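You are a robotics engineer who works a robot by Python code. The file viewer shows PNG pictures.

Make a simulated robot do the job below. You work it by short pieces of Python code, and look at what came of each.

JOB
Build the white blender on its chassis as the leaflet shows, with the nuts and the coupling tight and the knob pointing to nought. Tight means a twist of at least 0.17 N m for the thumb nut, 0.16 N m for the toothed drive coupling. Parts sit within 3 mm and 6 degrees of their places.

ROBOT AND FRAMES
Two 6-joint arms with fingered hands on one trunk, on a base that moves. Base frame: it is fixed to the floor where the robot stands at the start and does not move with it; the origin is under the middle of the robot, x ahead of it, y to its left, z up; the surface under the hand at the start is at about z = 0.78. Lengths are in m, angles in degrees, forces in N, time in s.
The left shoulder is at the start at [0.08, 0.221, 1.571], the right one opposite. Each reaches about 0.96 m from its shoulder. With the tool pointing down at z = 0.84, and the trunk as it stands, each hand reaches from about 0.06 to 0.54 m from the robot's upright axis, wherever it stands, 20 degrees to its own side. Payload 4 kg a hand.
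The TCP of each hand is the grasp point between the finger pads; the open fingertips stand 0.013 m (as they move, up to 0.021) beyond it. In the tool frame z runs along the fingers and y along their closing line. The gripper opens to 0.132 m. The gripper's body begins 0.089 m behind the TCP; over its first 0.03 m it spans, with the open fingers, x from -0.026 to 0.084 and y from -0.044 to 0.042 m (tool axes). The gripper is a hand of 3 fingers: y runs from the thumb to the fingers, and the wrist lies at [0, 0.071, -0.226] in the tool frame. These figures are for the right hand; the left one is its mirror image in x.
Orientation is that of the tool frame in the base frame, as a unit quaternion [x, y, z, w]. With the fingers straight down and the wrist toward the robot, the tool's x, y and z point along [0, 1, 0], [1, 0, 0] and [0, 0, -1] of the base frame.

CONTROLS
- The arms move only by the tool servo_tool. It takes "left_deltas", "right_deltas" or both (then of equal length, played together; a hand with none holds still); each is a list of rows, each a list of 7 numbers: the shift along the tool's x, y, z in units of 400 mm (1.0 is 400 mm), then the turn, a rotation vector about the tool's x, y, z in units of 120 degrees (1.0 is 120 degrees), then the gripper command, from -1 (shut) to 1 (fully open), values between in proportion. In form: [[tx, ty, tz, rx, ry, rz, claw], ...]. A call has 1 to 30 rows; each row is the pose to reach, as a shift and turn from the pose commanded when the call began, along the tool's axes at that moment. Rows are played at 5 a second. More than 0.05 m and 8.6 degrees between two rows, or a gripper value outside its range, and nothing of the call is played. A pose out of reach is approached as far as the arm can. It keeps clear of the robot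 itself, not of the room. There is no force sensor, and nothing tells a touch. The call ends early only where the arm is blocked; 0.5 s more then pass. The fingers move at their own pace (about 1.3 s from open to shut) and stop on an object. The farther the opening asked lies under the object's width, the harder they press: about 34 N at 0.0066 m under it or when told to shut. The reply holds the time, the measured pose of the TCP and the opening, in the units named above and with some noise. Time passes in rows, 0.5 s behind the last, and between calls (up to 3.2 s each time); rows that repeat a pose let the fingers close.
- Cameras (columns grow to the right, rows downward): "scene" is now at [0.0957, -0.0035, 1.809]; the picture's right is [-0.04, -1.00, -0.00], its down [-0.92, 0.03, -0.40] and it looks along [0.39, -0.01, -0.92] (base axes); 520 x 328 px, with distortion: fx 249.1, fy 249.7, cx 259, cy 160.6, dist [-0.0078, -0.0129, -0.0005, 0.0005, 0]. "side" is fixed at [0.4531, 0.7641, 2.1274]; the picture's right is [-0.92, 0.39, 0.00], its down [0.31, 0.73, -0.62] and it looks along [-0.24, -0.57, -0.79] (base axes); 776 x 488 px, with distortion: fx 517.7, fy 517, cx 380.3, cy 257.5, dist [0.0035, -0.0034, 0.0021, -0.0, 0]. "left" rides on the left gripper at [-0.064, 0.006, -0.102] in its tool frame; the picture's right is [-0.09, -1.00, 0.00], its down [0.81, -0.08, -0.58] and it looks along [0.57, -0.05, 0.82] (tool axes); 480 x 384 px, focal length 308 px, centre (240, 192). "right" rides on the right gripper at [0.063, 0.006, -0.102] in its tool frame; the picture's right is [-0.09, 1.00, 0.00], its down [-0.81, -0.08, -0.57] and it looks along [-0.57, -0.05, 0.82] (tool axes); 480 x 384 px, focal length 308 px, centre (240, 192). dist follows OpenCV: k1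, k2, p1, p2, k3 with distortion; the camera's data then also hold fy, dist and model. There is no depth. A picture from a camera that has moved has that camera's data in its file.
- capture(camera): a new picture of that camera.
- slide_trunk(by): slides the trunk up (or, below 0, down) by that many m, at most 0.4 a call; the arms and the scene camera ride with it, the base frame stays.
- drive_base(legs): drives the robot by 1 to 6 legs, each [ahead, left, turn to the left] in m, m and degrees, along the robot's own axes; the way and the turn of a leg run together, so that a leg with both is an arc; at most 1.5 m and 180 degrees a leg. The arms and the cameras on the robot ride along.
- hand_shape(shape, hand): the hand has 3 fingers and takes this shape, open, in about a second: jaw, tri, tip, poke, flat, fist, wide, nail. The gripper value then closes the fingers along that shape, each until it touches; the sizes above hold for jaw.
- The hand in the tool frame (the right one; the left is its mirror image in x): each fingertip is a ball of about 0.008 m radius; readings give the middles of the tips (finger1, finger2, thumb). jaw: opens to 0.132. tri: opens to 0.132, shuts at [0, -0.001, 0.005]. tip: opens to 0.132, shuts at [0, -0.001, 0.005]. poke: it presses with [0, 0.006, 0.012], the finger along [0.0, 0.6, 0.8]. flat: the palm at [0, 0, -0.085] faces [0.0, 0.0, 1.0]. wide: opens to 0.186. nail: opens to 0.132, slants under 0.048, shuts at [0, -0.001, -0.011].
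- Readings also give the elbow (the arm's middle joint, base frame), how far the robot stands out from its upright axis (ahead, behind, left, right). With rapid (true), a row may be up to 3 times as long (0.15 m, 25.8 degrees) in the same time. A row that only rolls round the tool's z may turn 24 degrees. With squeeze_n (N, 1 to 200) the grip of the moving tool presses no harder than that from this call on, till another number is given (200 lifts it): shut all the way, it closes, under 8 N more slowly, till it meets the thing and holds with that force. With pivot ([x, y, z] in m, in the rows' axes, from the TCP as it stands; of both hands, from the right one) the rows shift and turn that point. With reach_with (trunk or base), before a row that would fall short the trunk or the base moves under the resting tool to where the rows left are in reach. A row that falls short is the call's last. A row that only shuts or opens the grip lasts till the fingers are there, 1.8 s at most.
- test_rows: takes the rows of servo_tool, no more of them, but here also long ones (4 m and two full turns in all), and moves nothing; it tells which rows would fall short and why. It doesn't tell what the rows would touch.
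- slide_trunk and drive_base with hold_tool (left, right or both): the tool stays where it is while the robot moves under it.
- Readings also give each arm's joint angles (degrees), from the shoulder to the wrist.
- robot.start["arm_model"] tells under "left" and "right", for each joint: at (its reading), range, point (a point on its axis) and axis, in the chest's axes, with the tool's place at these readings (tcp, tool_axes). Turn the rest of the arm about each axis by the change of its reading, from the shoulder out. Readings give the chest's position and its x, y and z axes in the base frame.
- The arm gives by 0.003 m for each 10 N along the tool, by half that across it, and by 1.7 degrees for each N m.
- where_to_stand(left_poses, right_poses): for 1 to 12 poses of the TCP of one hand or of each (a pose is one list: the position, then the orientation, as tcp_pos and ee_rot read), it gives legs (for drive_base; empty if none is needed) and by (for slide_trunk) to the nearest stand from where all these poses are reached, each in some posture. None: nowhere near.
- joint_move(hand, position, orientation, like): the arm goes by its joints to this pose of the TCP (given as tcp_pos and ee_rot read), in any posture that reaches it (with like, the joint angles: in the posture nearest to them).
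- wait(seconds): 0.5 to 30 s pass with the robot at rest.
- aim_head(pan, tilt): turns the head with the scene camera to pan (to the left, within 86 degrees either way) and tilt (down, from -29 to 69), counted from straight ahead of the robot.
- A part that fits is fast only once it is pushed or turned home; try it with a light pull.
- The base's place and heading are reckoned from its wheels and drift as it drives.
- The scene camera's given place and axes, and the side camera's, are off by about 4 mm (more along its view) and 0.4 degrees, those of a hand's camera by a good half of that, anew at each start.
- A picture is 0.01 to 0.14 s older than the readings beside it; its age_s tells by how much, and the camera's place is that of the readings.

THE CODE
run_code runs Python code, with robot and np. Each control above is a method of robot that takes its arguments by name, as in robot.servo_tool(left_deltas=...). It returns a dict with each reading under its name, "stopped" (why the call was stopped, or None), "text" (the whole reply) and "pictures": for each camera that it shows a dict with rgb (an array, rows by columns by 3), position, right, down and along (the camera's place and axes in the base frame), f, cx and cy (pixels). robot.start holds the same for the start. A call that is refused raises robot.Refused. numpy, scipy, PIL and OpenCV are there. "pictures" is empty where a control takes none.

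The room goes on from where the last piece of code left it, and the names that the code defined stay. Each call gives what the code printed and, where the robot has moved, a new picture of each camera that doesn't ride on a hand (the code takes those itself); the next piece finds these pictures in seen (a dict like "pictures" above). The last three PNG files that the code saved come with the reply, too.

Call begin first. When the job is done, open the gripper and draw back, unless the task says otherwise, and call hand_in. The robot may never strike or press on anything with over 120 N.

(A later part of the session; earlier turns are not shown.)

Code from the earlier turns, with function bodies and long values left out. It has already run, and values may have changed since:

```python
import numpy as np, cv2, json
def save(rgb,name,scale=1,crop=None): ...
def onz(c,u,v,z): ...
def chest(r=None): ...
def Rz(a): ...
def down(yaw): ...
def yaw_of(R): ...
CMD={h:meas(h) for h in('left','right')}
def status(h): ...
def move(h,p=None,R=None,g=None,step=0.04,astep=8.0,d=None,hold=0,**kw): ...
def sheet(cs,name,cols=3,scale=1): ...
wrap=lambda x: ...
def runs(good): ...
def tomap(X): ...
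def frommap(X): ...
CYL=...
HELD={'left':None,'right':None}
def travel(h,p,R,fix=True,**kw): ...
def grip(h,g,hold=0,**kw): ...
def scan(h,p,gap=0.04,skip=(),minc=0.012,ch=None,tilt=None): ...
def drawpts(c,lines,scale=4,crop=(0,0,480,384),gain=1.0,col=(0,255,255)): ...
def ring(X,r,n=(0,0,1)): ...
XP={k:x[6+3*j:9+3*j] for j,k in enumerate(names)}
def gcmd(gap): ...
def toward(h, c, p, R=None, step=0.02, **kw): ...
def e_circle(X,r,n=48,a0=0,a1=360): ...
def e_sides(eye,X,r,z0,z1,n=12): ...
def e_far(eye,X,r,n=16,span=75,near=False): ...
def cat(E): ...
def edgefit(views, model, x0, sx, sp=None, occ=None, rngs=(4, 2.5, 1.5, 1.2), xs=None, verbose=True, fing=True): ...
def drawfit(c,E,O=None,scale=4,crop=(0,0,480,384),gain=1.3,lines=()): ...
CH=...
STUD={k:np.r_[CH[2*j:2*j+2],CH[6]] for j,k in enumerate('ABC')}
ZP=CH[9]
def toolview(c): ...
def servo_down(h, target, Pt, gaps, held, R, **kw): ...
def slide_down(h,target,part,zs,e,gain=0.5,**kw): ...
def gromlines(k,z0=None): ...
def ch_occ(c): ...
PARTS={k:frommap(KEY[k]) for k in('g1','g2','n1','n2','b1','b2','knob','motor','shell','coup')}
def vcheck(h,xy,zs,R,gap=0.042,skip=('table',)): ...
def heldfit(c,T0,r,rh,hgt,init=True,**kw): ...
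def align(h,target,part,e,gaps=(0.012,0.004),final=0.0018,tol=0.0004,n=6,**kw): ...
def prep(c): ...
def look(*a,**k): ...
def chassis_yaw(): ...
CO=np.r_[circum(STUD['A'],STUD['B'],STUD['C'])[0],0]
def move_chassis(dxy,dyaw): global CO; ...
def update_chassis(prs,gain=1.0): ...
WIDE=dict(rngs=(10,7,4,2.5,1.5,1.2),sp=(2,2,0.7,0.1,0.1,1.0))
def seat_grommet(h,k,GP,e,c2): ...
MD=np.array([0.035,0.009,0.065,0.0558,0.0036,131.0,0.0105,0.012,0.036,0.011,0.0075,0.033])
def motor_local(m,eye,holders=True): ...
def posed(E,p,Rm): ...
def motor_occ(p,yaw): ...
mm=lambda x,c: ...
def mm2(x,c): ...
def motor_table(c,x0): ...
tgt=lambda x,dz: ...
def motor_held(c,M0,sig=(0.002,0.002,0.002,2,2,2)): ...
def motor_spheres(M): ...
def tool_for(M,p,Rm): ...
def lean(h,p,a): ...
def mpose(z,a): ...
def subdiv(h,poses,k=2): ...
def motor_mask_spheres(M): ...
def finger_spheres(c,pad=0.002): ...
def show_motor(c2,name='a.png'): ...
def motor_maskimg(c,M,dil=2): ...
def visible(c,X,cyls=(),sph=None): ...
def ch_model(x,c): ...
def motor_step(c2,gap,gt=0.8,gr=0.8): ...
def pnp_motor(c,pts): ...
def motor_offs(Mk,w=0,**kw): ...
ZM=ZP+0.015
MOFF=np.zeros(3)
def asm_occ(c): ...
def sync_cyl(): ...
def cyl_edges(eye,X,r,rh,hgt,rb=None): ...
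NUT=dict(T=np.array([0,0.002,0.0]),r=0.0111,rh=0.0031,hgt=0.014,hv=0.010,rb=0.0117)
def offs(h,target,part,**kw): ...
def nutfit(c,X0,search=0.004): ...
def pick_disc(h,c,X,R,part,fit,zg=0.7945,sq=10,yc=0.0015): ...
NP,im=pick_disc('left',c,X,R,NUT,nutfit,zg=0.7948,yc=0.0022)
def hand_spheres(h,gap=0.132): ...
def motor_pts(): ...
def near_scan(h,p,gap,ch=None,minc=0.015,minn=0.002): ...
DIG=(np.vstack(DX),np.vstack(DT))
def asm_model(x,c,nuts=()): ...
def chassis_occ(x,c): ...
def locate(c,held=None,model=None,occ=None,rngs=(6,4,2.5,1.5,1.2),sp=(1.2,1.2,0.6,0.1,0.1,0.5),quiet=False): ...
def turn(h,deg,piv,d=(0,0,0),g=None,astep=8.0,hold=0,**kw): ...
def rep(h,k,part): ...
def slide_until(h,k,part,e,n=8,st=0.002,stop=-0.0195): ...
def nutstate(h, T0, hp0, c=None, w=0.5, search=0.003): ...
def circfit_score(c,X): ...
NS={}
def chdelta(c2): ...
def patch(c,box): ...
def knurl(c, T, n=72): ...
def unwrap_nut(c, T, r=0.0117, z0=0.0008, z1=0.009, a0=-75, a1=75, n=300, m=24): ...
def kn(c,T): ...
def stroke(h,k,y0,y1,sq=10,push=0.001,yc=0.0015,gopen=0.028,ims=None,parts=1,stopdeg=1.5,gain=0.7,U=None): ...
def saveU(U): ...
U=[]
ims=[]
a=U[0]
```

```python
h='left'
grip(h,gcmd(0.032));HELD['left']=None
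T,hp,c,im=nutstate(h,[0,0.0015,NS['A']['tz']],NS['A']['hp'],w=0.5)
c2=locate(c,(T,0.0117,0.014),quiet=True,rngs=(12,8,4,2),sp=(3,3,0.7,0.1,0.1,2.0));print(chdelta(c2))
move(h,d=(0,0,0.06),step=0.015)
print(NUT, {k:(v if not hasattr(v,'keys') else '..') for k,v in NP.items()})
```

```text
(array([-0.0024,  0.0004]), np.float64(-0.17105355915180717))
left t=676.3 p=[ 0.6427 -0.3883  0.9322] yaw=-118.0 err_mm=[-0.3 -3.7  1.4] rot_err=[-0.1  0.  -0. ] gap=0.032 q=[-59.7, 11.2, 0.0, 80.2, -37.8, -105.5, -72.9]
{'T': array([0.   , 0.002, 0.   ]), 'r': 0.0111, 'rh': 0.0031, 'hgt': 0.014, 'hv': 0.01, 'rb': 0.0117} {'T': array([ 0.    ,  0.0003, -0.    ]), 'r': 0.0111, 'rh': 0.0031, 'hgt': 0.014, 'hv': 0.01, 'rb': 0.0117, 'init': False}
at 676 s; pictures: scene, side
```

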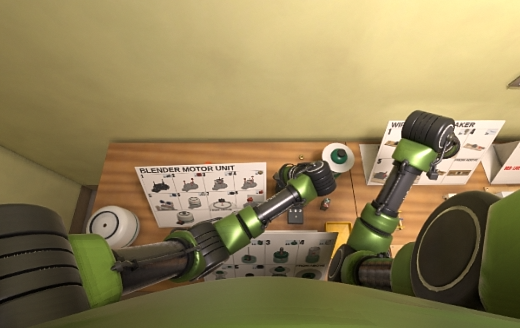

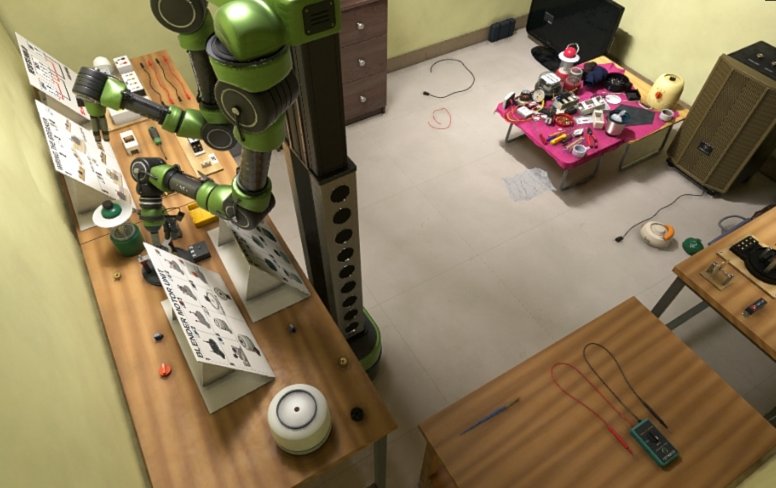

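```python
print(PARTS)
cs=seen['side']
X=onz(cs,343,361,0.79);print(X, frommap(X))
X=onz(cs,117,276,0.79);print(X, frommap(X))
```

```text
{'g1': array([0.3319, 0.1213, 0.795 ]), 'g2': array([0.7309, 0.1102, 0.795 ]), 'n1': array([0.2769, 0.1206, 0.795 ]), 'n2': array([0.7895, 0.0409, 0.795 ]), 'b1': array([ 0.3781, -0.042 ,  0.805 ]), 'b2': array([ 0.7479, -0.1689,  0.805 ]), 'knob': array([ 0.7457, -0.0529,  0.805 ]), 'motor': array([0.6295, 0.2337, 0.83  ]), 'shell': array([0.4416, 0.2437, 0.85  ]), 'coup': array([0.2993, 0.2754, 0.795 ])}
[0.2889 0.1032 0.79  ] [0.2798 0.1168 0.79  ]
[ 0.8489 -0.4572  0.79  ] [ 0.8369 -0.4466  0.79  ]
at 676 s; pictures: none, as the robot has not moved
```

```python
X0=np.array([0.2795,0.117,0.7948])
for z in (0.795,0.832,0.88): print(z,scan('left',np.r_[X0[:2],z],0.044,skip=('table',)))
for y in (0,20,40): print(y,vcheck('left',X0,[0.795,0.83,0.88],down(y),0.044))
cp,cR=chest();print(cp)
for zt in (1.548,1.53,1.51):
  for z in (0.795,0.832): print(zt,z,scan('right',np.r_[XP['N'][:2],z],0.044,skip=('table',),ch=(np.r_[cp[:2],zt],cR)))
```

```text
0.795 [(-105, -85), (-75, 150)]
0.832 [(-105, -85), (-75, 60), (140, 150)]
0.88 [(-105, -85), (-70, 40)]
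0 [(0.795, 33, 87, (0.047, 'column', (0, 35))), (0.83, 32, 95, (0.042, 'column', (0, 35))), (0.88, 25, 105, (0.038, 'column', (0, 35)))]
20 [(0.795, 25, 85, (0.058, 'column', (0, 35))), (0.83, 20, 93, (0.052, 'column', (0, 35))), (0.88, 13, 103, (0.047, 'column', (0, 35)))]
40 [(0.795, 16, 82, (0.068, 'shell', (0, 29))), (0.83, 11, 90, (0.063, 'column', (0, 35))), (0.88, 4, 101, (0.057, 'column', (0, 35)))]
[ 0.2804 -0.3306  1.5474]
1.548 0.795 [(110, 130)]
1.548 0.832 [(-155, -90), (-75, -60), (80, 130)]
1.53 0.795 [(110, 130)]
1.53 0.832 [(-155, -90), (-75, -60), (80, 130)]
1.51 0.795 [(110, 130)]
1.51 0.832 [(-155, -90), (-75, -60), (80, 130)]
at 676 s; pictures: none, as the robot has not moved
```

```python
h='left';R=down(20)
grip(h,gcmd(0.044))
travel(h,np.r_[X0[:2],0.875],R,fix=False,iters=1500)
c=look(h);X=nutfit(c,X0,search=0.012);print(X)
sheet([drawpts(c,[ring(X,0.0111)],1)],'a.png',cols=1)
```

```text
plan left: 50 rows, clear (0.023, 'fixed', (0, 24)) goal q [  75.  -20.    0.  103.  -36. -100.  -65.] max tilt 27
[0.2802 0.1191 0.7948]
at 691 s; pictures: scene, side, a.png
```

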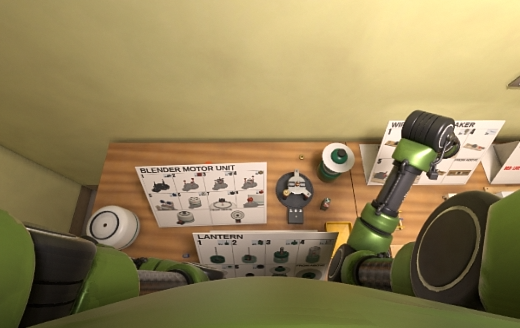

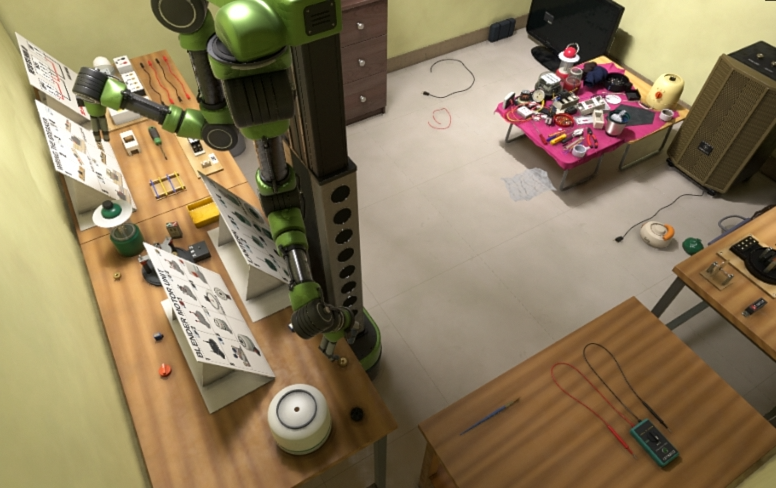

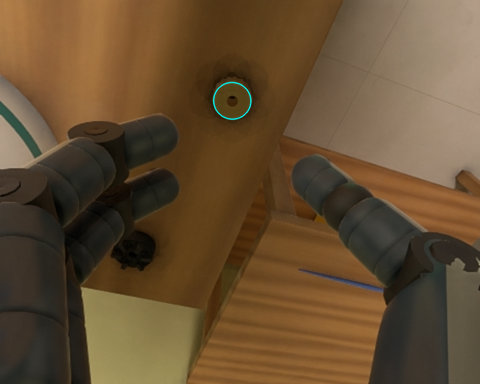

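```python
toward(h,c,np.r_[X[:2],0.832]-R[:,1]*0.0022,R);c=look(h);X=nutfit(c,X);print(X,c['tp'])
NP,im=pick_disc(h,c,X,R,NUT,nutfit,zg=0.7948,yc=0.0022)
sheet([im],'a.png',cols=1)
```

```text
[0.28   0.1179 0.7948] [0.2797 0.1173 0.8335]
[ 0.8  2.7 14.9] [0.2776 0.1169 0.8097]
[-0.3  2.4 -0.8] [0.2776 0.1169 0.794 ]
gap 0.015
held [ 0.37  2.7  -0.15  1.89 -0.9 ] gap 0.015
at 700 s; pictures: scene, side, a.png
```

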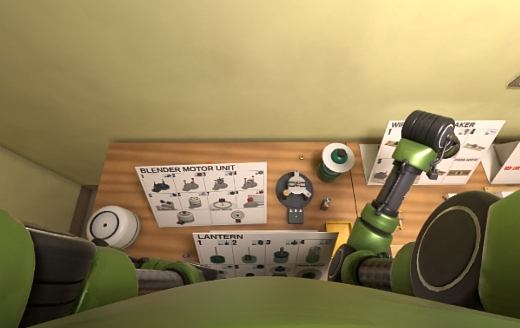

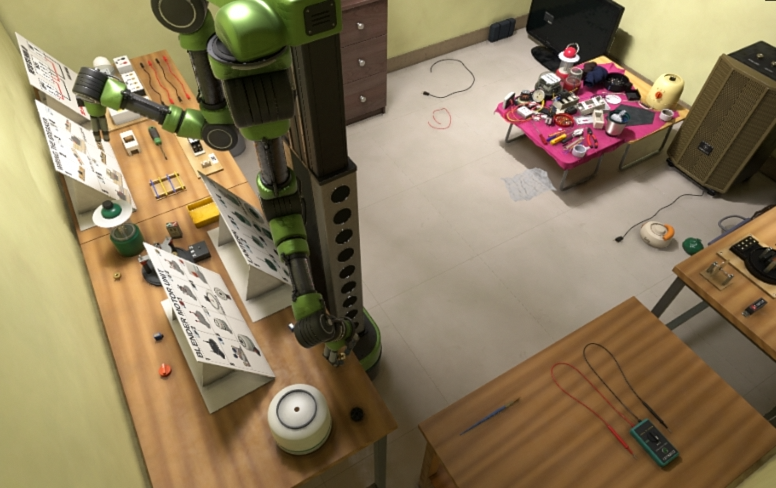

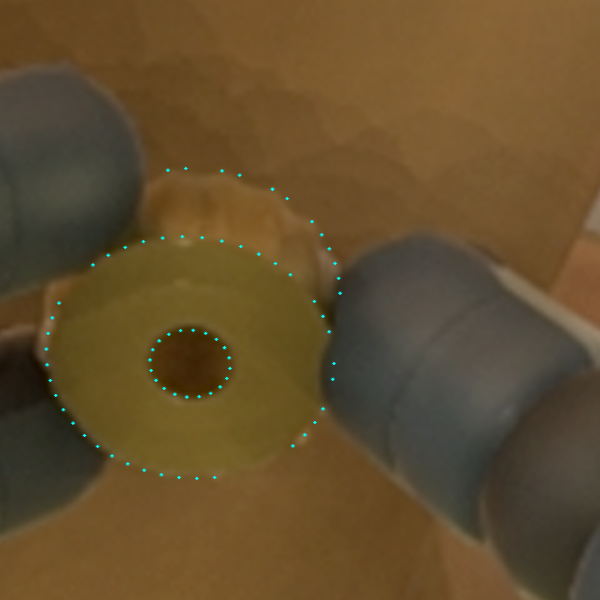

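```python
move(h,d=(0,0,0.04),step=0.015)
print(CYL, MOFF)
for z in (0.872,0.89,0.905,0.92): print(z,runs(near_scan('left',np.r_[STUD['C'][:2],z],0.03)))
```

```text
left t=700.9 p=[0.2805 0.1154 0.8633] yaw=20.0 err_mm=[ 2.  -0.8 -0.2] rot_err=[-0.2  0.5  0.2] gap=0.015 q=[75.5, -19.8, 0.0, 100.4, -36.0, -98.5, -64.1]
{'shell': ((0.45, 0.231), 0.076, 0.895), 'chassis': ((np.float64(0.696733875576262), np.float64(-0.4389364143635357)), 0.068, 0.878), 'box': ((np.float64(0.5823934406926862), np.float64(-0.45052130473540897)), 0.04, 0.82), 'batt': ((0.65, -0.563), 0.025, 0.85), 'tray': ((0.544, -0.625), 0.06, 0.81), 'shaft': ((np.float64(0.696733875576262), np.float64(-0.4389364143635357)), 0.0045, 0.907)} [0. 0. 0.]
0.872 [(-175, -175), (-140, -110), (35, 135), (150, 150)]
0.89 [(20, 135), (150, 265)]
0.905 [(10, 135), (150, 275)]
0.92 [(-10, 135), (150, 295)]
at 701 s; pictures: scene, side
```

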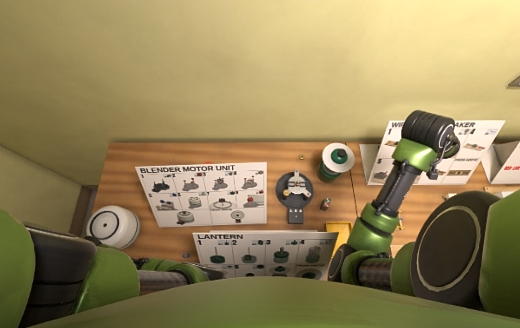

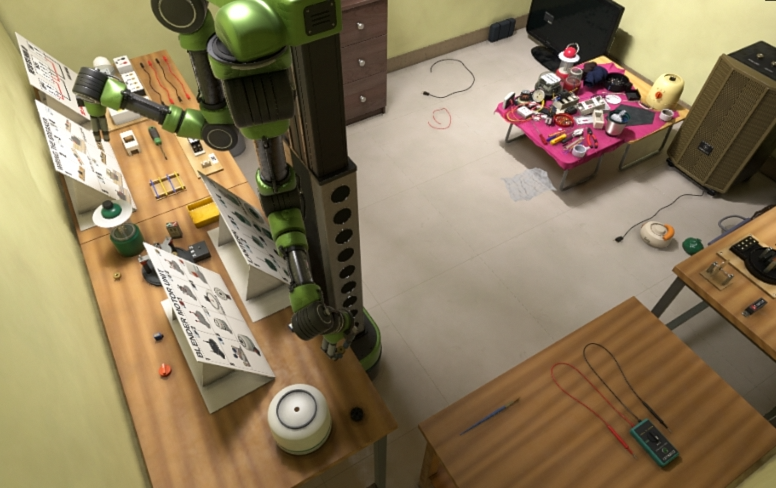

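```python
NUTZ={'A':0.8718}
def asm_model(x,c,nuts=()):
    E=[];eye=c['position'];off=MOFF if np.isscalar(x) or len(x)<3 else x
    for j,k in enumerate('ABC'):
        q=CH[2*j:2*j+2]
        if k in NUTZ: E+=[e_circle(np.r_[q,NUTZ[k]],0.0111,30),e_circle(np.r_[q,CH[6]],CH[14],14)]
        else: E+=e_sides(eye,q,CH[7],ZM+0.002,CH[6]-0.001,12)+[e_circle(np.r_[q,CH[6]],CH[14],14)]
    return E+[e_circle(np.r_[CH[10:12],CH[13]],CH[12],200)]+posed([DIG],np.r_[CO[:2],0],Rz(chassis_yaw()))+posed(motor_local(MD,None,False),np.r_[CO[:2]+off[:2],ZM],Rz(chassis_yaw()+off[2]))
def asm_occ(c):
    m=np.r_[CO[:2],ZM];L=chassis_occ(CH,c)+motor_occ(m,0)+[(m,0.0345,0.80,ZM-0.0005)]+[(STUD[k],0.0105,ZP,ZM-0.0005) for k in 'ABC']
    Rm=Rz(chassis_yaw());L+=[(m+Rm@[0,v,0],0.0105,ZM,ZM+0.010) for v in(-0.027,-0.018,0.018,0.027)]+[(m+Rm@Rz(a)@[0.042,0,0],0.0095,ZM-0.004,ZM-0.0005) for a in(0,131,-131)]
    L+=[(STUD[k],0.0108,NUTZ[k]-0.0135,NUTZ[k]-0.0008) for k in NUTZ]
    return L
h='left';k='C';R=down(100)
p=STUD[k]+[0,0,0.014+0.03]-R@NP['T']
travel(h,p,R,fix=False,iters=1500)
e,c2=offs(h,STUD[k],NP,**WIDE)
print(chdelta(c2))
sheet([drawfit(c2,asm_model(c2['moff'],c2),c2['O'],2)],'a.png',cols=1)
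```

```text
plan left: 55 rows, clear (0.022, 'chassis', (261, 35)) goal q [-41.  17.   0.  70.  33. -62. 123.] max tilt 59
[n 269 mad 0.29 d [0.8 0.9 0.7] -0.0 m [-0.2 -0.6 -0.5]] off [-1.8 -1.7 29.4] held [ 1.5  2.8  0.2  1.7 -3.3] 0.0157
(array([-0.0008, -0.0008]), np.float64(0.00796361560809076))
at 717 s; pictures: scene, side, a.png
```

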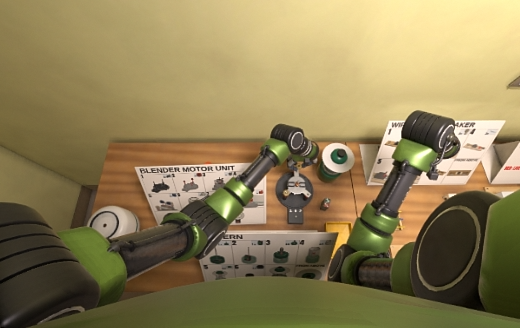

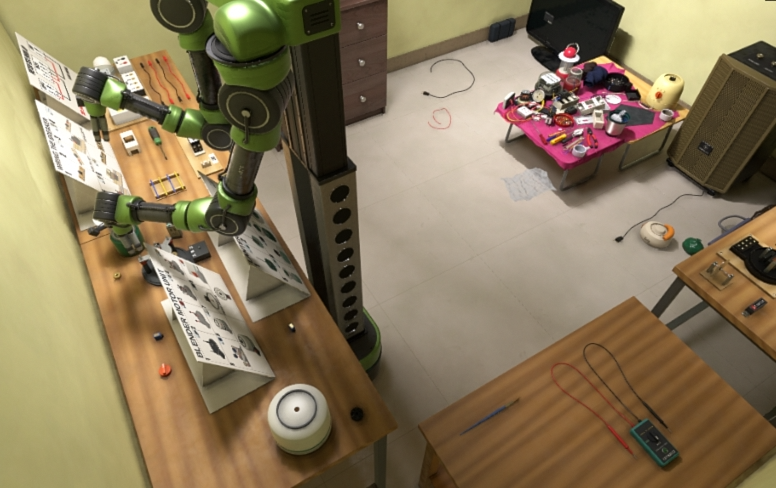

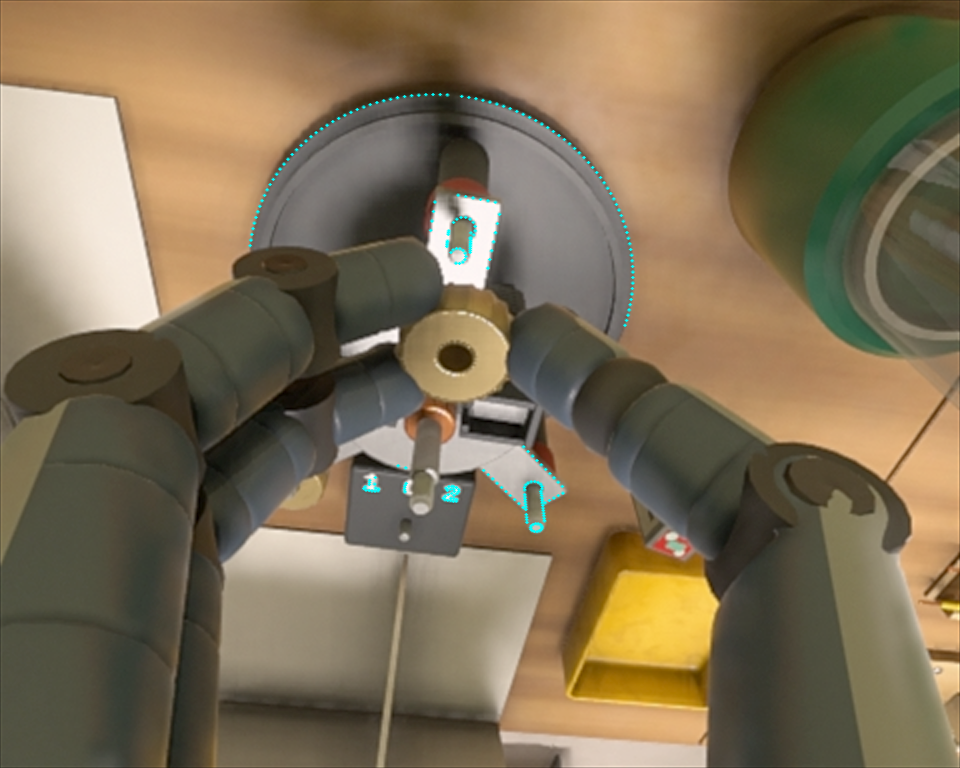

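```python
NP['T']=c2['held'][:3]
e,c2=align(h,STUD[k],NP,e)
sheet([c2['im']],'a.png',cols=1,scale=0.7)
```

```text
[n 250 mad 0.25 d [ 0.5  1.  -0. ] -0.1 m [-0.5 -0.7 -0.4]] off [-0.3  1.6 10.7] held [ 1.4  2.8  0.3  2.  -1.7] 0.0152
[n 239 mad 0.23 d [0.5 1.3 0.1] -0.2 m [-0.9 -0.9 -0.5]] off [0.7 0.6 3.6] held [ 1.5  2.6  0.2  1.7 -3.5] 0.0159
[n 243 mad 0.24 d [0.9 0.6 0.2] -0.1 m [-0.7 -0.7 -0.4]] off [-0.5  0.7  2.8] held [ 1.5  2.6  0.2  1.7 -3.5] 0.0159
[n 235 mad 0.23 d [ 0.3  1.2 -0.3] -0.1 m [-1.1 -0.8 -0.4]] off [ 0.7 -0.1  3. ] held [ 1.3  2.6  0.2  1.7 -2.1] 0.0157
[n 235 mad 0.24 d [ 0.   1.2 -0.4] -0.1 m [-1.1 -0.8 -0.4]] off [ 0.6 -0.   2. ] held [ 1.3  2.6  0.3  1.7 -1.9] 0.0157
[n 232 mad 0.23 d [-0.   1.3 -0.4] -0.1 m [-1.1 -0.8 -0.4]] off [ 0.6 -0.1  2. ] held [ 1.3  2.6  0.3  2.1 -1.9] 0.0157
[n 241 mad 0.25 d [ 0.9  1.2 -0.1] -0.1 m [-0.7 -0.8 -0.4]] off [-0.6 -0.   2.1] held [ 1.3  2.7  0.2  1.6 -2. ] 0.0157
[n 237 mad 0.24 d [ 1.3  1.  -0.2] -0.1 m [-0.6 -0.8 -0.4]] off [-0.5 -0.1  1.3] held [ 1.3  2.6  0.2  1.7 -2. ] 0.0157
at 726 s; pictures: scene, side, a.png
```

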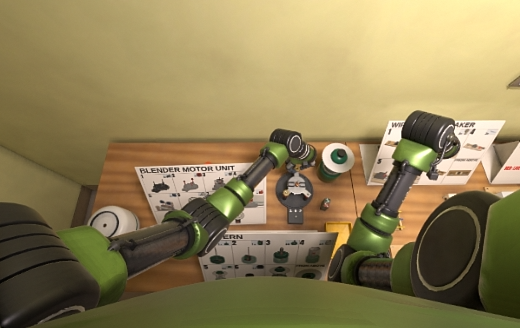

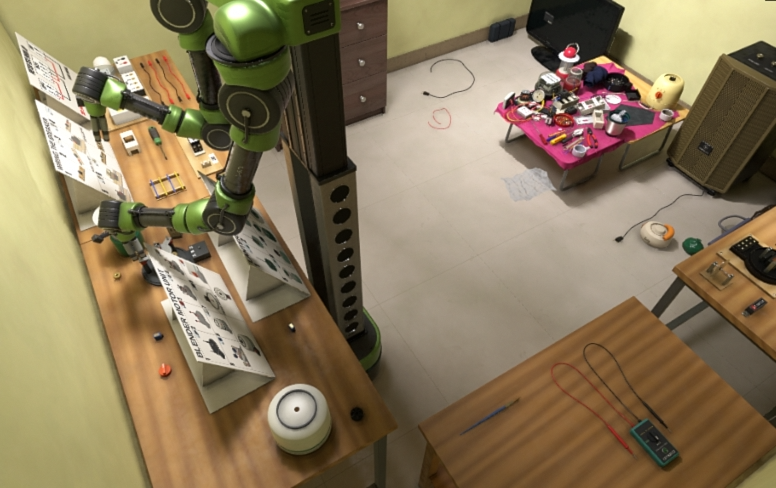

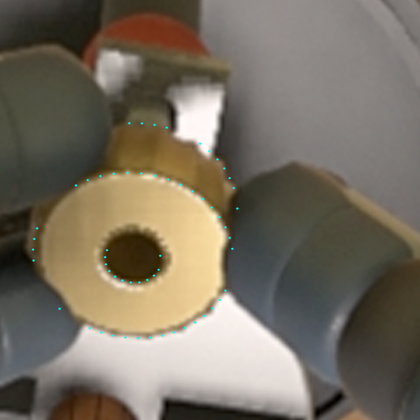

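```python
NP['T']=c2['held'][:3];NP['init']=False
e,c2=slide_until(h,k,NP,e,n=9,stop=-0.0145)
sheet([c2['im']],'a.png',cols=1,scale=0.7)
```

```text
[n 237 mad 0.23 d [0.9 0.8 0.5] -0.1 m [-0.7 -0.7 -0.4]] off [ 0.6  0.2 -0.6] held [ 1.5  2.5  0.2  1.7 -3.3] 0.0164
      yaw 100.0 cmd 100.0 nut by readings [-1.3 -0.3 -1.1] cmd-read z 1.5
      lag 0.1
[n 232 mad 0.23 d [ 0.6  0.6 -0. ] -0.1 m [-0.9 -0.7 -0.3]] off [-0.3  0.2 -3.5] held [ 1.6  2.3  0.3  1.3 -2.1] 0.0164
      yaw 100.0 cmd 100.0 nut by readings [-1.5 -0.1 -3.5] cmd-read z 1.8
      lag -0.8
[n 230 mad 0.24 d [ 0.8  1.4 -0.1] -0.2 m [-0.8 -0.8 -0.4]] off [-0.9  0.1 -5.6] held [ 1.4  2.5  0.2  1.8 -2.1] 0.0153
      yaw 100.0 cmd 100.0 nut by readings [-2.3 -1.  -5.5] cmd-read z 1.8
      lag -0.9
[n 227 mad 0.24 d [ 0.4  1.8 -0.4] -0.1 m [-0.8 -0.9 -0.4]] off [-0.2  0.2 -7.8] held [ 1.4  2.4  0.3  1.7 -1.4] 0.0158
      yaw 100.1 cmd 100.0 nut by readings [-1.  -1.3 -7.4] cmd-read z 1.6
      lag -1.1
[n 228 mad 0.27 d [ 0.8  0.6 -0.3] -0.2 m [-0.8 -0.8 -0.5]] off [ -1.3  -0.6 -10. ] held [ 1.5  2.4  0.4  0.8 -1.6] 0.0158
      yaw 100.0 cmd 100.0 nut by readings [-2.6 -1.1 -9.7] cmd-read z 1.8
      lag -1.3
[n 233 mad 0.32 d [ 0.1  0.9 -0.7] -0.3 m [-0.7 -0.8 -0.5]] off [ -1.3  -0.7 -11.9] held [ 1.5  2.4  0.4  0.9 -1.6] 0.0158
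      yaw 100.1 cmd 100.0 nut by readings [ -1.9  -1.4 -11.2] cmd-read z 1.3
      lag -1.2
[n 234 mad 0.28 d [ 0.6  1.3 -0.2] -0.2 m [-0.9 -1.  -0.6]] off [ -0.4  -0.2 -14. ] held [ 1.5  2.5  0.3  0.9 -1.5] 0.0158
      yaw 100.1 cmd 100.0 nut by readings [ -1.5  -1.4 -13.8] cmd-read z 1.9
      lag -1.3
[n 226 mad 0.29 d [ 0.7  0.9 -0.7] -0.2 m [-0.9 -1.  -0.6]] off [ -0.5   0.2 -15.6] held [ 1.1  2.7  0.2  0.7 -1.2] 0.0157
      yaw 100.0 cmd 100.0 nut by readings [ -1.7  -0.6 -15. ] cmd-read z 1.3
      lag -0.9
at 736 s; pictures: scene, side, a.png
```

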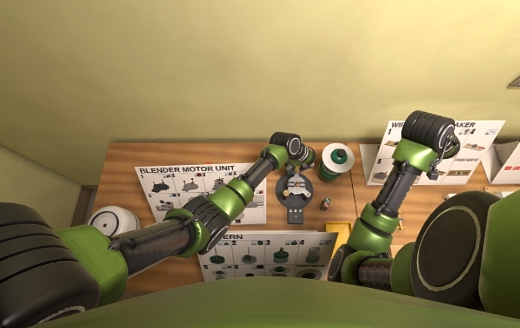

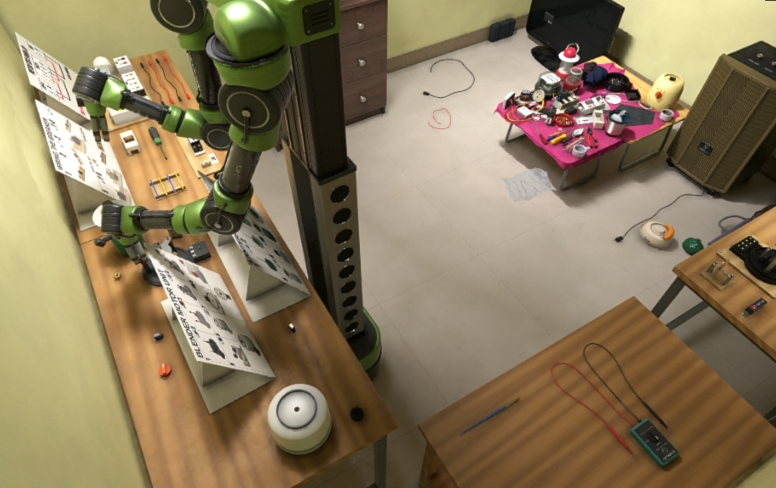

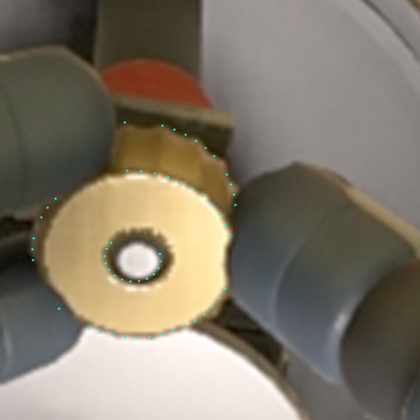

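```python
T=c2['held'][:3]
move(h,d=(0,0,-0.002),step=0.001,verbose=False)
turn(h,-58,np.r_[T[:2],0],d=(0,0,-0.0005))
e,c2=rep(h,k,NP);print(chdelta(c2))
T,hp,c,im=nutstate(h,c2['held'][:3],0.001,w=0);print(T,hp)
NS[k]=dict(hp=hp,push=0.002,tz=T[2],n=58)
ims=[im];U=[]
for i in range(2):
    st=stroke(h,k,128,40,sq=7,parts=2,push=0.001,ims=ims,U=U)
    if st: print('stop');break
sheet(ims,'a.png',cols=3,scale=0.7)
```

```text
[n 233 mad 0.22 d [ 1.8  2.  -0.2] -0.0 m [-0.5 -0.5 -0.5]] off [ -0.8   0.6 -16.8] held [ 1.6  1.9  0.3  0.4 -0.5] 0.0159
      yaw 41.8 cmd 42.0 nut by readings [ -2.6  -1.1 -16.5] cmd-read z 0.3
(array([-0.0018, -0.0019]), np.float64(0.03790714036274586))
[0.0019 0.0018 0.0008] 0.0008000000000000012
C 146 T [-0.   1.8  0.5] tip 0.3>1.1 zc 0.8724 gap 0.0141 | [-1.1 -1.3] 0.0 n260 | [-0.8 -2. ] -0.3 n264
C 234 T [-0.9  1.7 -0.4] tip 0.2>1.3 zc 0.8723 gap 0.0101 | [-0.4 -0.9] -0.4 n256 | [-1.  -2.3] -0.3 n268
at 760 s; pictures: scene, side, a.png
```

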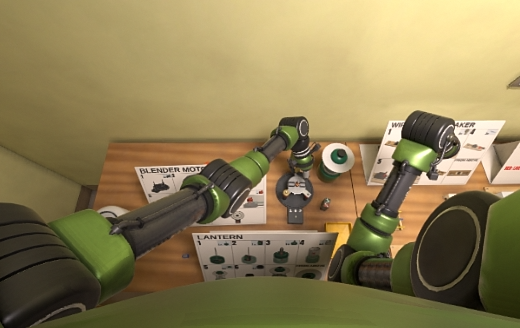

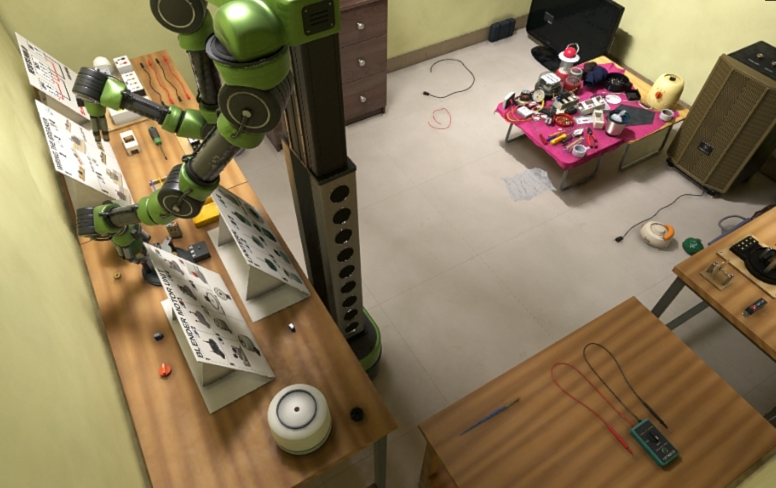

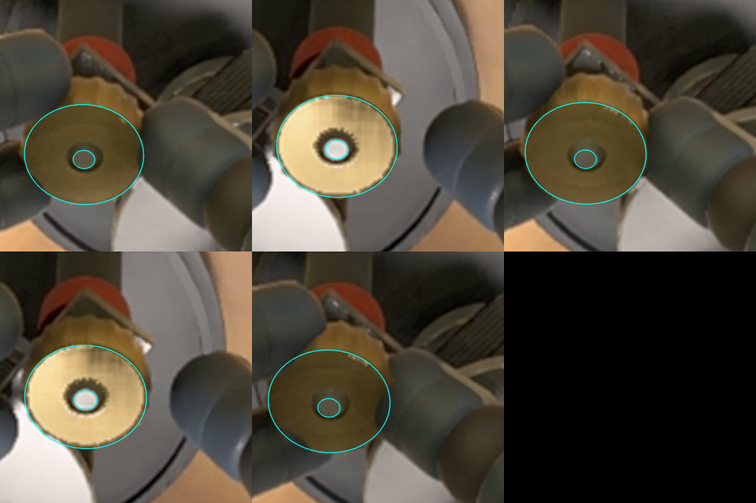

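```python
ims=[];U=[]
for i in range(5):
    st=stroke(h,k,128,40,sq=5,parts=2,push=0.001,ims=ims,U=U)
    if st: print('stop');break
sheet(ims[-2:],'a.png',cols=2,scale=0.7)
```

```text
C 322 T [0.5 1.6 0.7] tip 1.1>1.6 zc 0.8703 gap 0.0146 | [-1.  -2.2] -0.4 n261 | [ 1.1 -1.5] -2.3 n249
stop
at 773 s; pictures: scene, side, a.png
```

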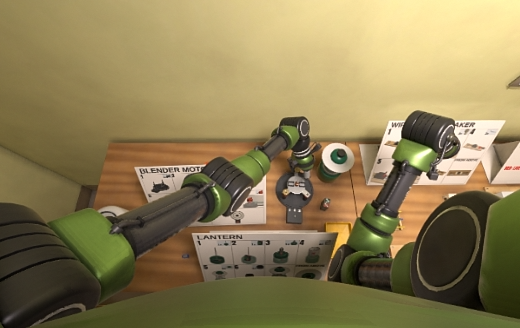

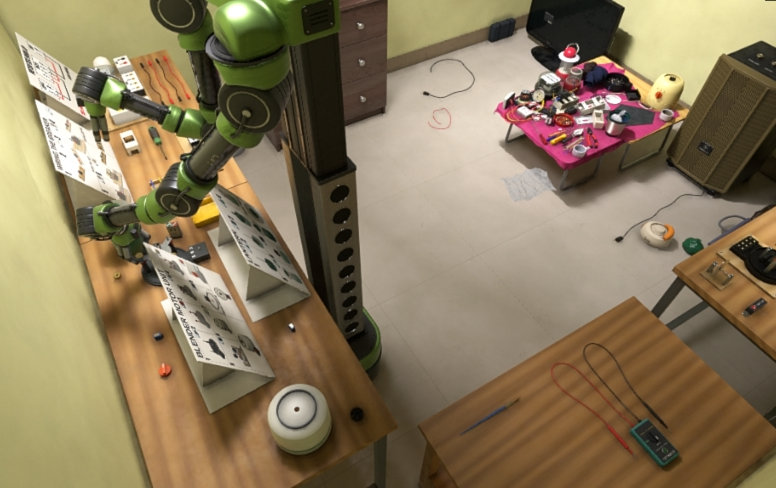

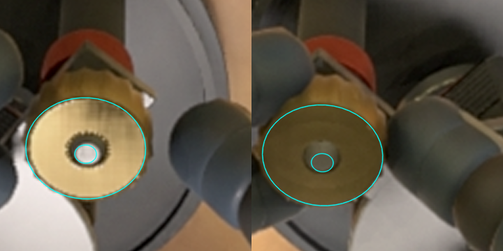

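```python
c=look(h);T,hp,c,im=nutstate(h,[0,0.0015,NS[k]['tz']],0.0015,c=c);print(T,hp,c['tp'],CMD[h][0],c['tips'])
c2=locate(c,(T,0.0117,0.014),rngs=(12,8,4,2),sp=(3,3,0.7,0.1,0.1,2.0));print(chdelta(c2))
sheet([drawfit(c2,asm_model(c2['moff'],c2),c2['O'],2)],'a.png',cols=1)
status(h)
```

```text
[ 0.0002  0.0034 -0.0016] 0.0017000000000000014 [ 0.7366 -0.4277  0.8706] [ 0.738  -0.4264  0.871 ] [[-0.0123  0.0148  0.0044]
 [ 0.0123  0.0121  0.0047]
 [ 0.     -0.0159  0.0038]]
[n 247 mad 0.30 d [-1.1  3.7 -0.5] 2.3 m [-1.2  0.5 -0.5]](array([ 0.001 , -0.0016]), np.float64(-2.268901316333982))
at 773 s; pictures: scene, side, a.png
```

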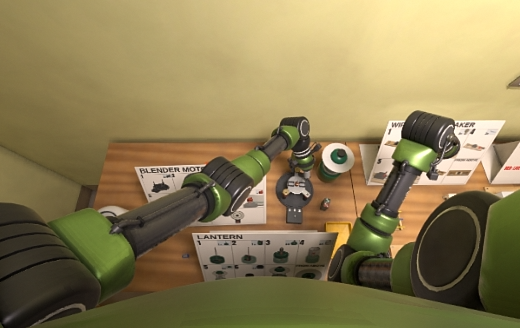

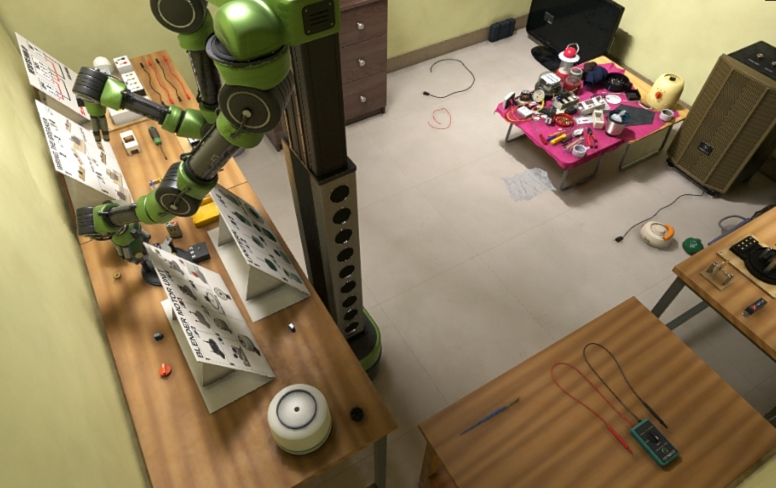

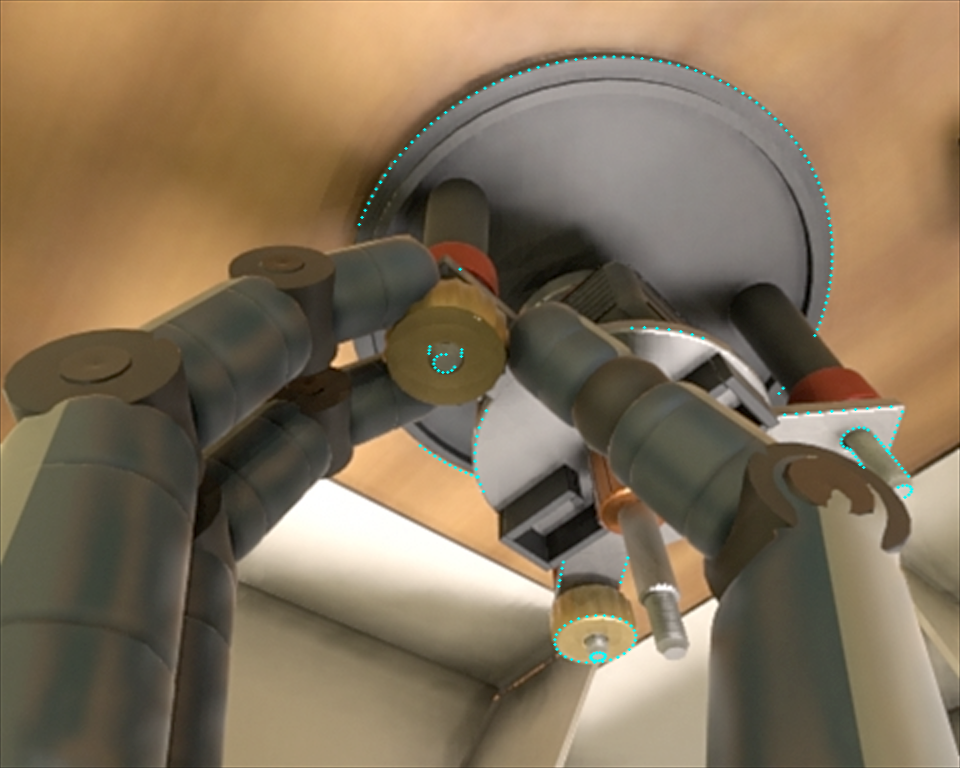

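```python
ZT=0.8765
def nutstate(h,T0,hp0,c=None,w=0.5,search=0.003):
    c=c or look(h,w=w);tc=prep(toolview(c));sp_=finger_spheres(tc,-0.0005)[[0,1,2,18,19,20,36,37,38]];tc2={k:v for k,v in tc.items() if k!='tips'}
    best=None;tz=c['tp'][2]-(ZT-hp0)
    for dx,dy in[(0,0),(-1,0),(1,0),(0,-1),(0,1),(-1,-1),(1,1),(-1,1),(1,-1),(-2,0),(2,0),(0,2),(0,-2)]:
        T=np.array([T0[0]+dx*0.0012,T0[1]+dy*0.0012,tz]);E0=[e_circle(T,0.0111,60),e_far(tc['position'],T+[0,0,0.010],0.0117,20,70,near=True)];keep=visible(tc,cat(E0)[0],(),sp_)
        def model(x,c):
            X,Tn=cat([e_circle(np.r_[x,tz],0.0111,60),e_far(c['position'],np.r_[x,tz+0.010],0.0117,20,70,near=True)]);return [(X[keep],Tn[keep])]
        x,_,O,sd=edgefit([tc2],model,T[:2],[0.002,0.002],rngs=(3,1.5),verbose=False);n=O[0][2].sum()
        if best is None or n>best[0]: best=(n,np.r_[x,tz],keep)
        if n>0.85*keep.sum(): break
    x=best[1];sc=[]
    for hp in np.arange(hp0-0.002,hp0+0.002,0.0001):
        X,s=circfit_score(tc,x-[0,0,hp]);sc.append((s,hp))
    hp=max(sc)[1]
    im=drawpts(tc,[ring(x,0.0111),ring(x-[0,0,hp],0.002)],3,(190,105,310,225),1.2)
    return x,hp,c,im
grip(h,gcmd(0.028));move(h,d=(0,0,0.0045),verbose=False)
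prs=[]
for y in (40,85,125):
    turn(h,wrap(y-yaw_of(CMD[h][1])),[0,0.0015,0])
    T,hp,c,im=nutstate(h,[0,0.002,0],0.0015);print(np.round(T*1000,1),hp,c['tp'])
    c2=locate(c,(T,0.0117,0.014),rngs=(12,8,4,2),sp=(3,3,0.7,0.1,0.1,2.0));prs.append((c,c2));print()
update_chassis(prs)
sheet([im],'a.png',cols=1)
```

```text
[-0.8  1.7 -0.4] 0.0006999999999999999 [ 0.7365 -0.4269  0.8746]
[n 175 mad 0.22 d [-0.5 -3.5 -0.1] -0.8 m [-0.3  0.3 -0.1]]
[-0.3  4.   1.7] 0.0034 [ 0.7375 -0.4264  0.8767]
[n 160 mad 0.40 d [-1.  -2.5 -0. ] 1.2 m [-0.1 -0.2 -0. ]]
[-0.   4.6  0.3] 0.0021999999999999997 [ 0.7384 -0.4273  0.8753]
[n 146 mad 0.19 d [-1.  -3.3  0.3] -0.2 m [-0.2  0.3  0.1]]
shift mm [[0.5, 2.7], [1.0, 3.6], [0.9, 3.1]] yaw [ 0.83 -1.16  0.24]
chassis [ 0.6856 -0.4244] yaw 5.43
at 784 s; pictures: scene, side, a.png
```

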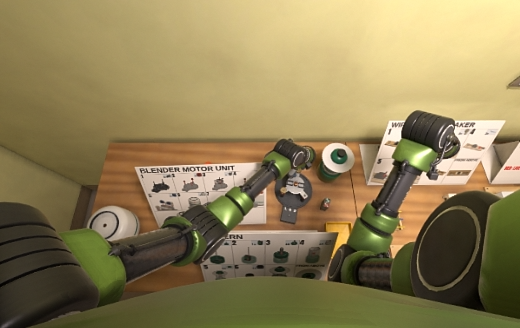

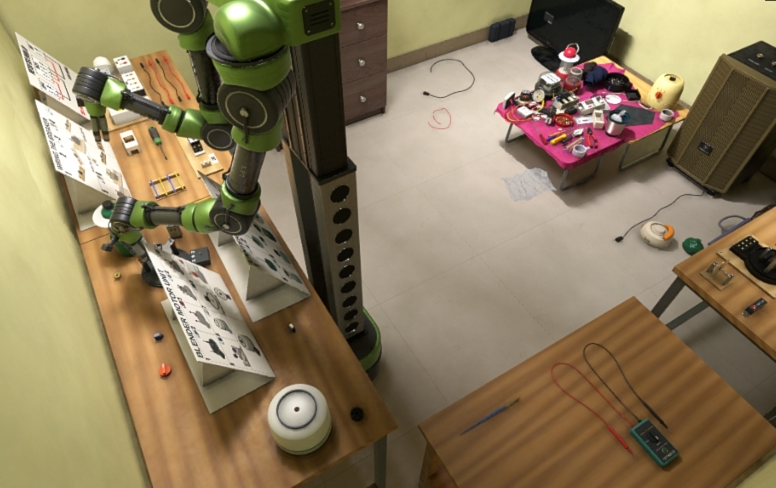

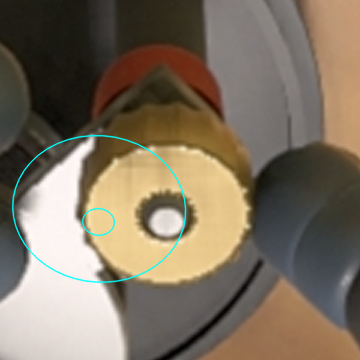

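```python
grip(h,gcmd(0.036));move(h,d=(0,0,0.03),step=0.008,verbose=False)
turn(h,wrap(100-yaw_of(CMD[h][1])),[0,0,0])
c=look(h)
print(WIDE)
sheet([drawfit(c,asm_model(MOFF,c),None,2)],'a.png',cols=1)
```

```text
{'rngs': (10, 7, 4, 2.5, 1.5, 1.2), 'sp': (2, 2, 0.7, 0.1, 0.1, 1.0)}
at 788 s; pictures: scene, side, a.png
```

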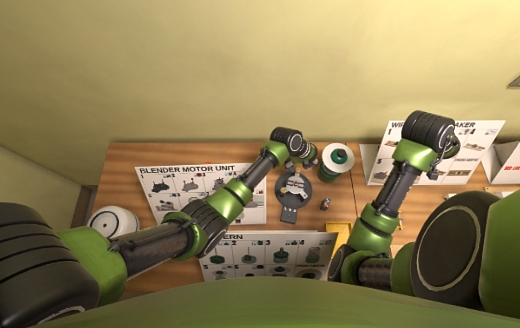

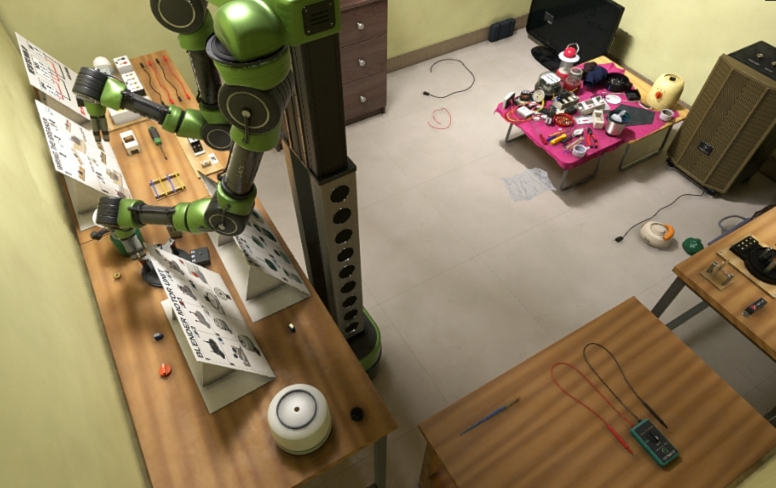

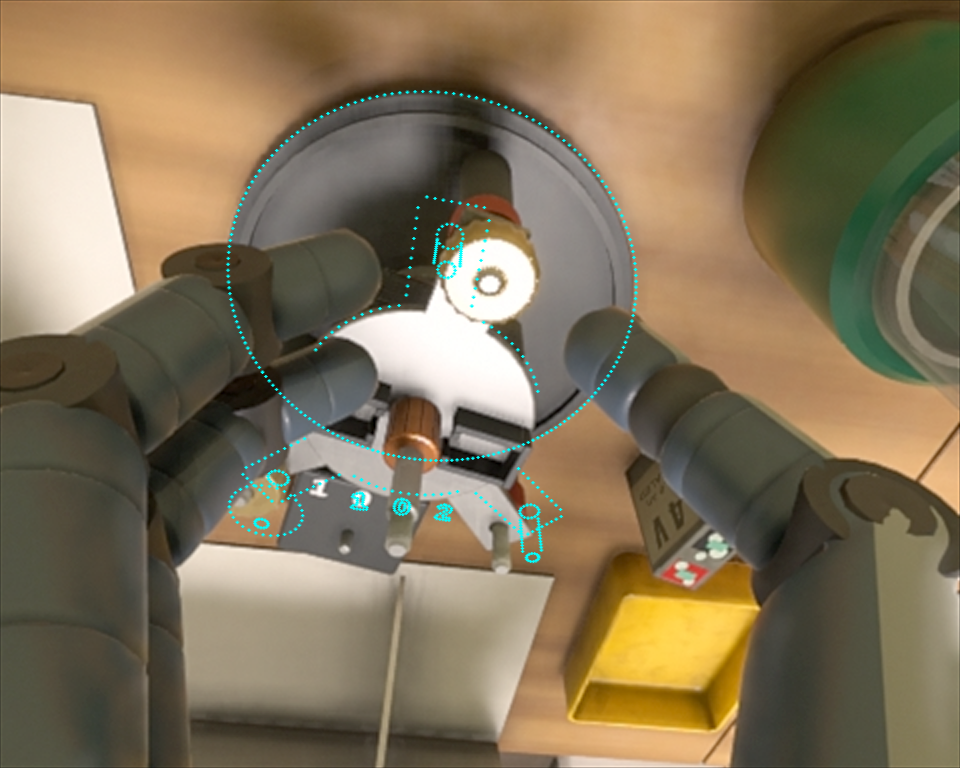

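```python
def rigid_from(c,pairs):
    A=np.array([X[:2] for X,uv in pairs]);B=np.array([onz(c,uv[0],uv[1],X[2])[:2] for X,uv in pairs])
    a=A-A.mean(0);b=B-B.mean(0);th=np.degrees(np.arctan2((a[:,0]*b[:,1]-a[:,1]*b[:,0]).sum(),(a*b).sum()))
    Rm=Rz(th)[:2,:2];co=B.mean(0)+Rm@(CO[:2]-A.mean(0));print('res',np.round((B-(B.mean(0)+a@Rm.T))*1000,1).tolist());return co-CO[:2],th
d,th=rigid_from(c,[(STUD['C'],(244.5,142)),(STUD['B'],(250.5,284)),(np.r_[XP['K'][:2],0.8204],(172.5,274)),(STUD['A'],(120,251))]);print(d,th)
move_chassis(d,th);NUTZ['C']=0.875
c2=locate(c,**WIDE);update_chassis([(c,c2)])
CYL['shaft']=(tuple(tomap(CO)[:2]),)+CYL['shaft'][1:]
c2=locate(c)
sheet([drawfit(c2,asm_model(c2['moff'],c2),c2['O'],2)],'a.png',cols=1)
```

```text
res [[-0.7, -0.1], [0.4, 0.6], [1.0, 0.2], [-0.6, -0.7]]
[0.0001 0.0005] -10.983378993949636
chassis [ 0.6857 -0.4238] yaw -5.55
[n 270 mad 0.25 d [ 0.9 -0.   0.2] -0.0 m [-1.4  0.3 -0.1]]shift mm [[-0.9, 0.0]] yaw [0.03]
chassis [ 0.6848 -0.4238] yaw -5.52
[n 270 mad 0.24 d [0.1 0.  0.2] 0.0 m [-1.4  0.3 -0.1]]
at 788 s; pictures: a.png
```

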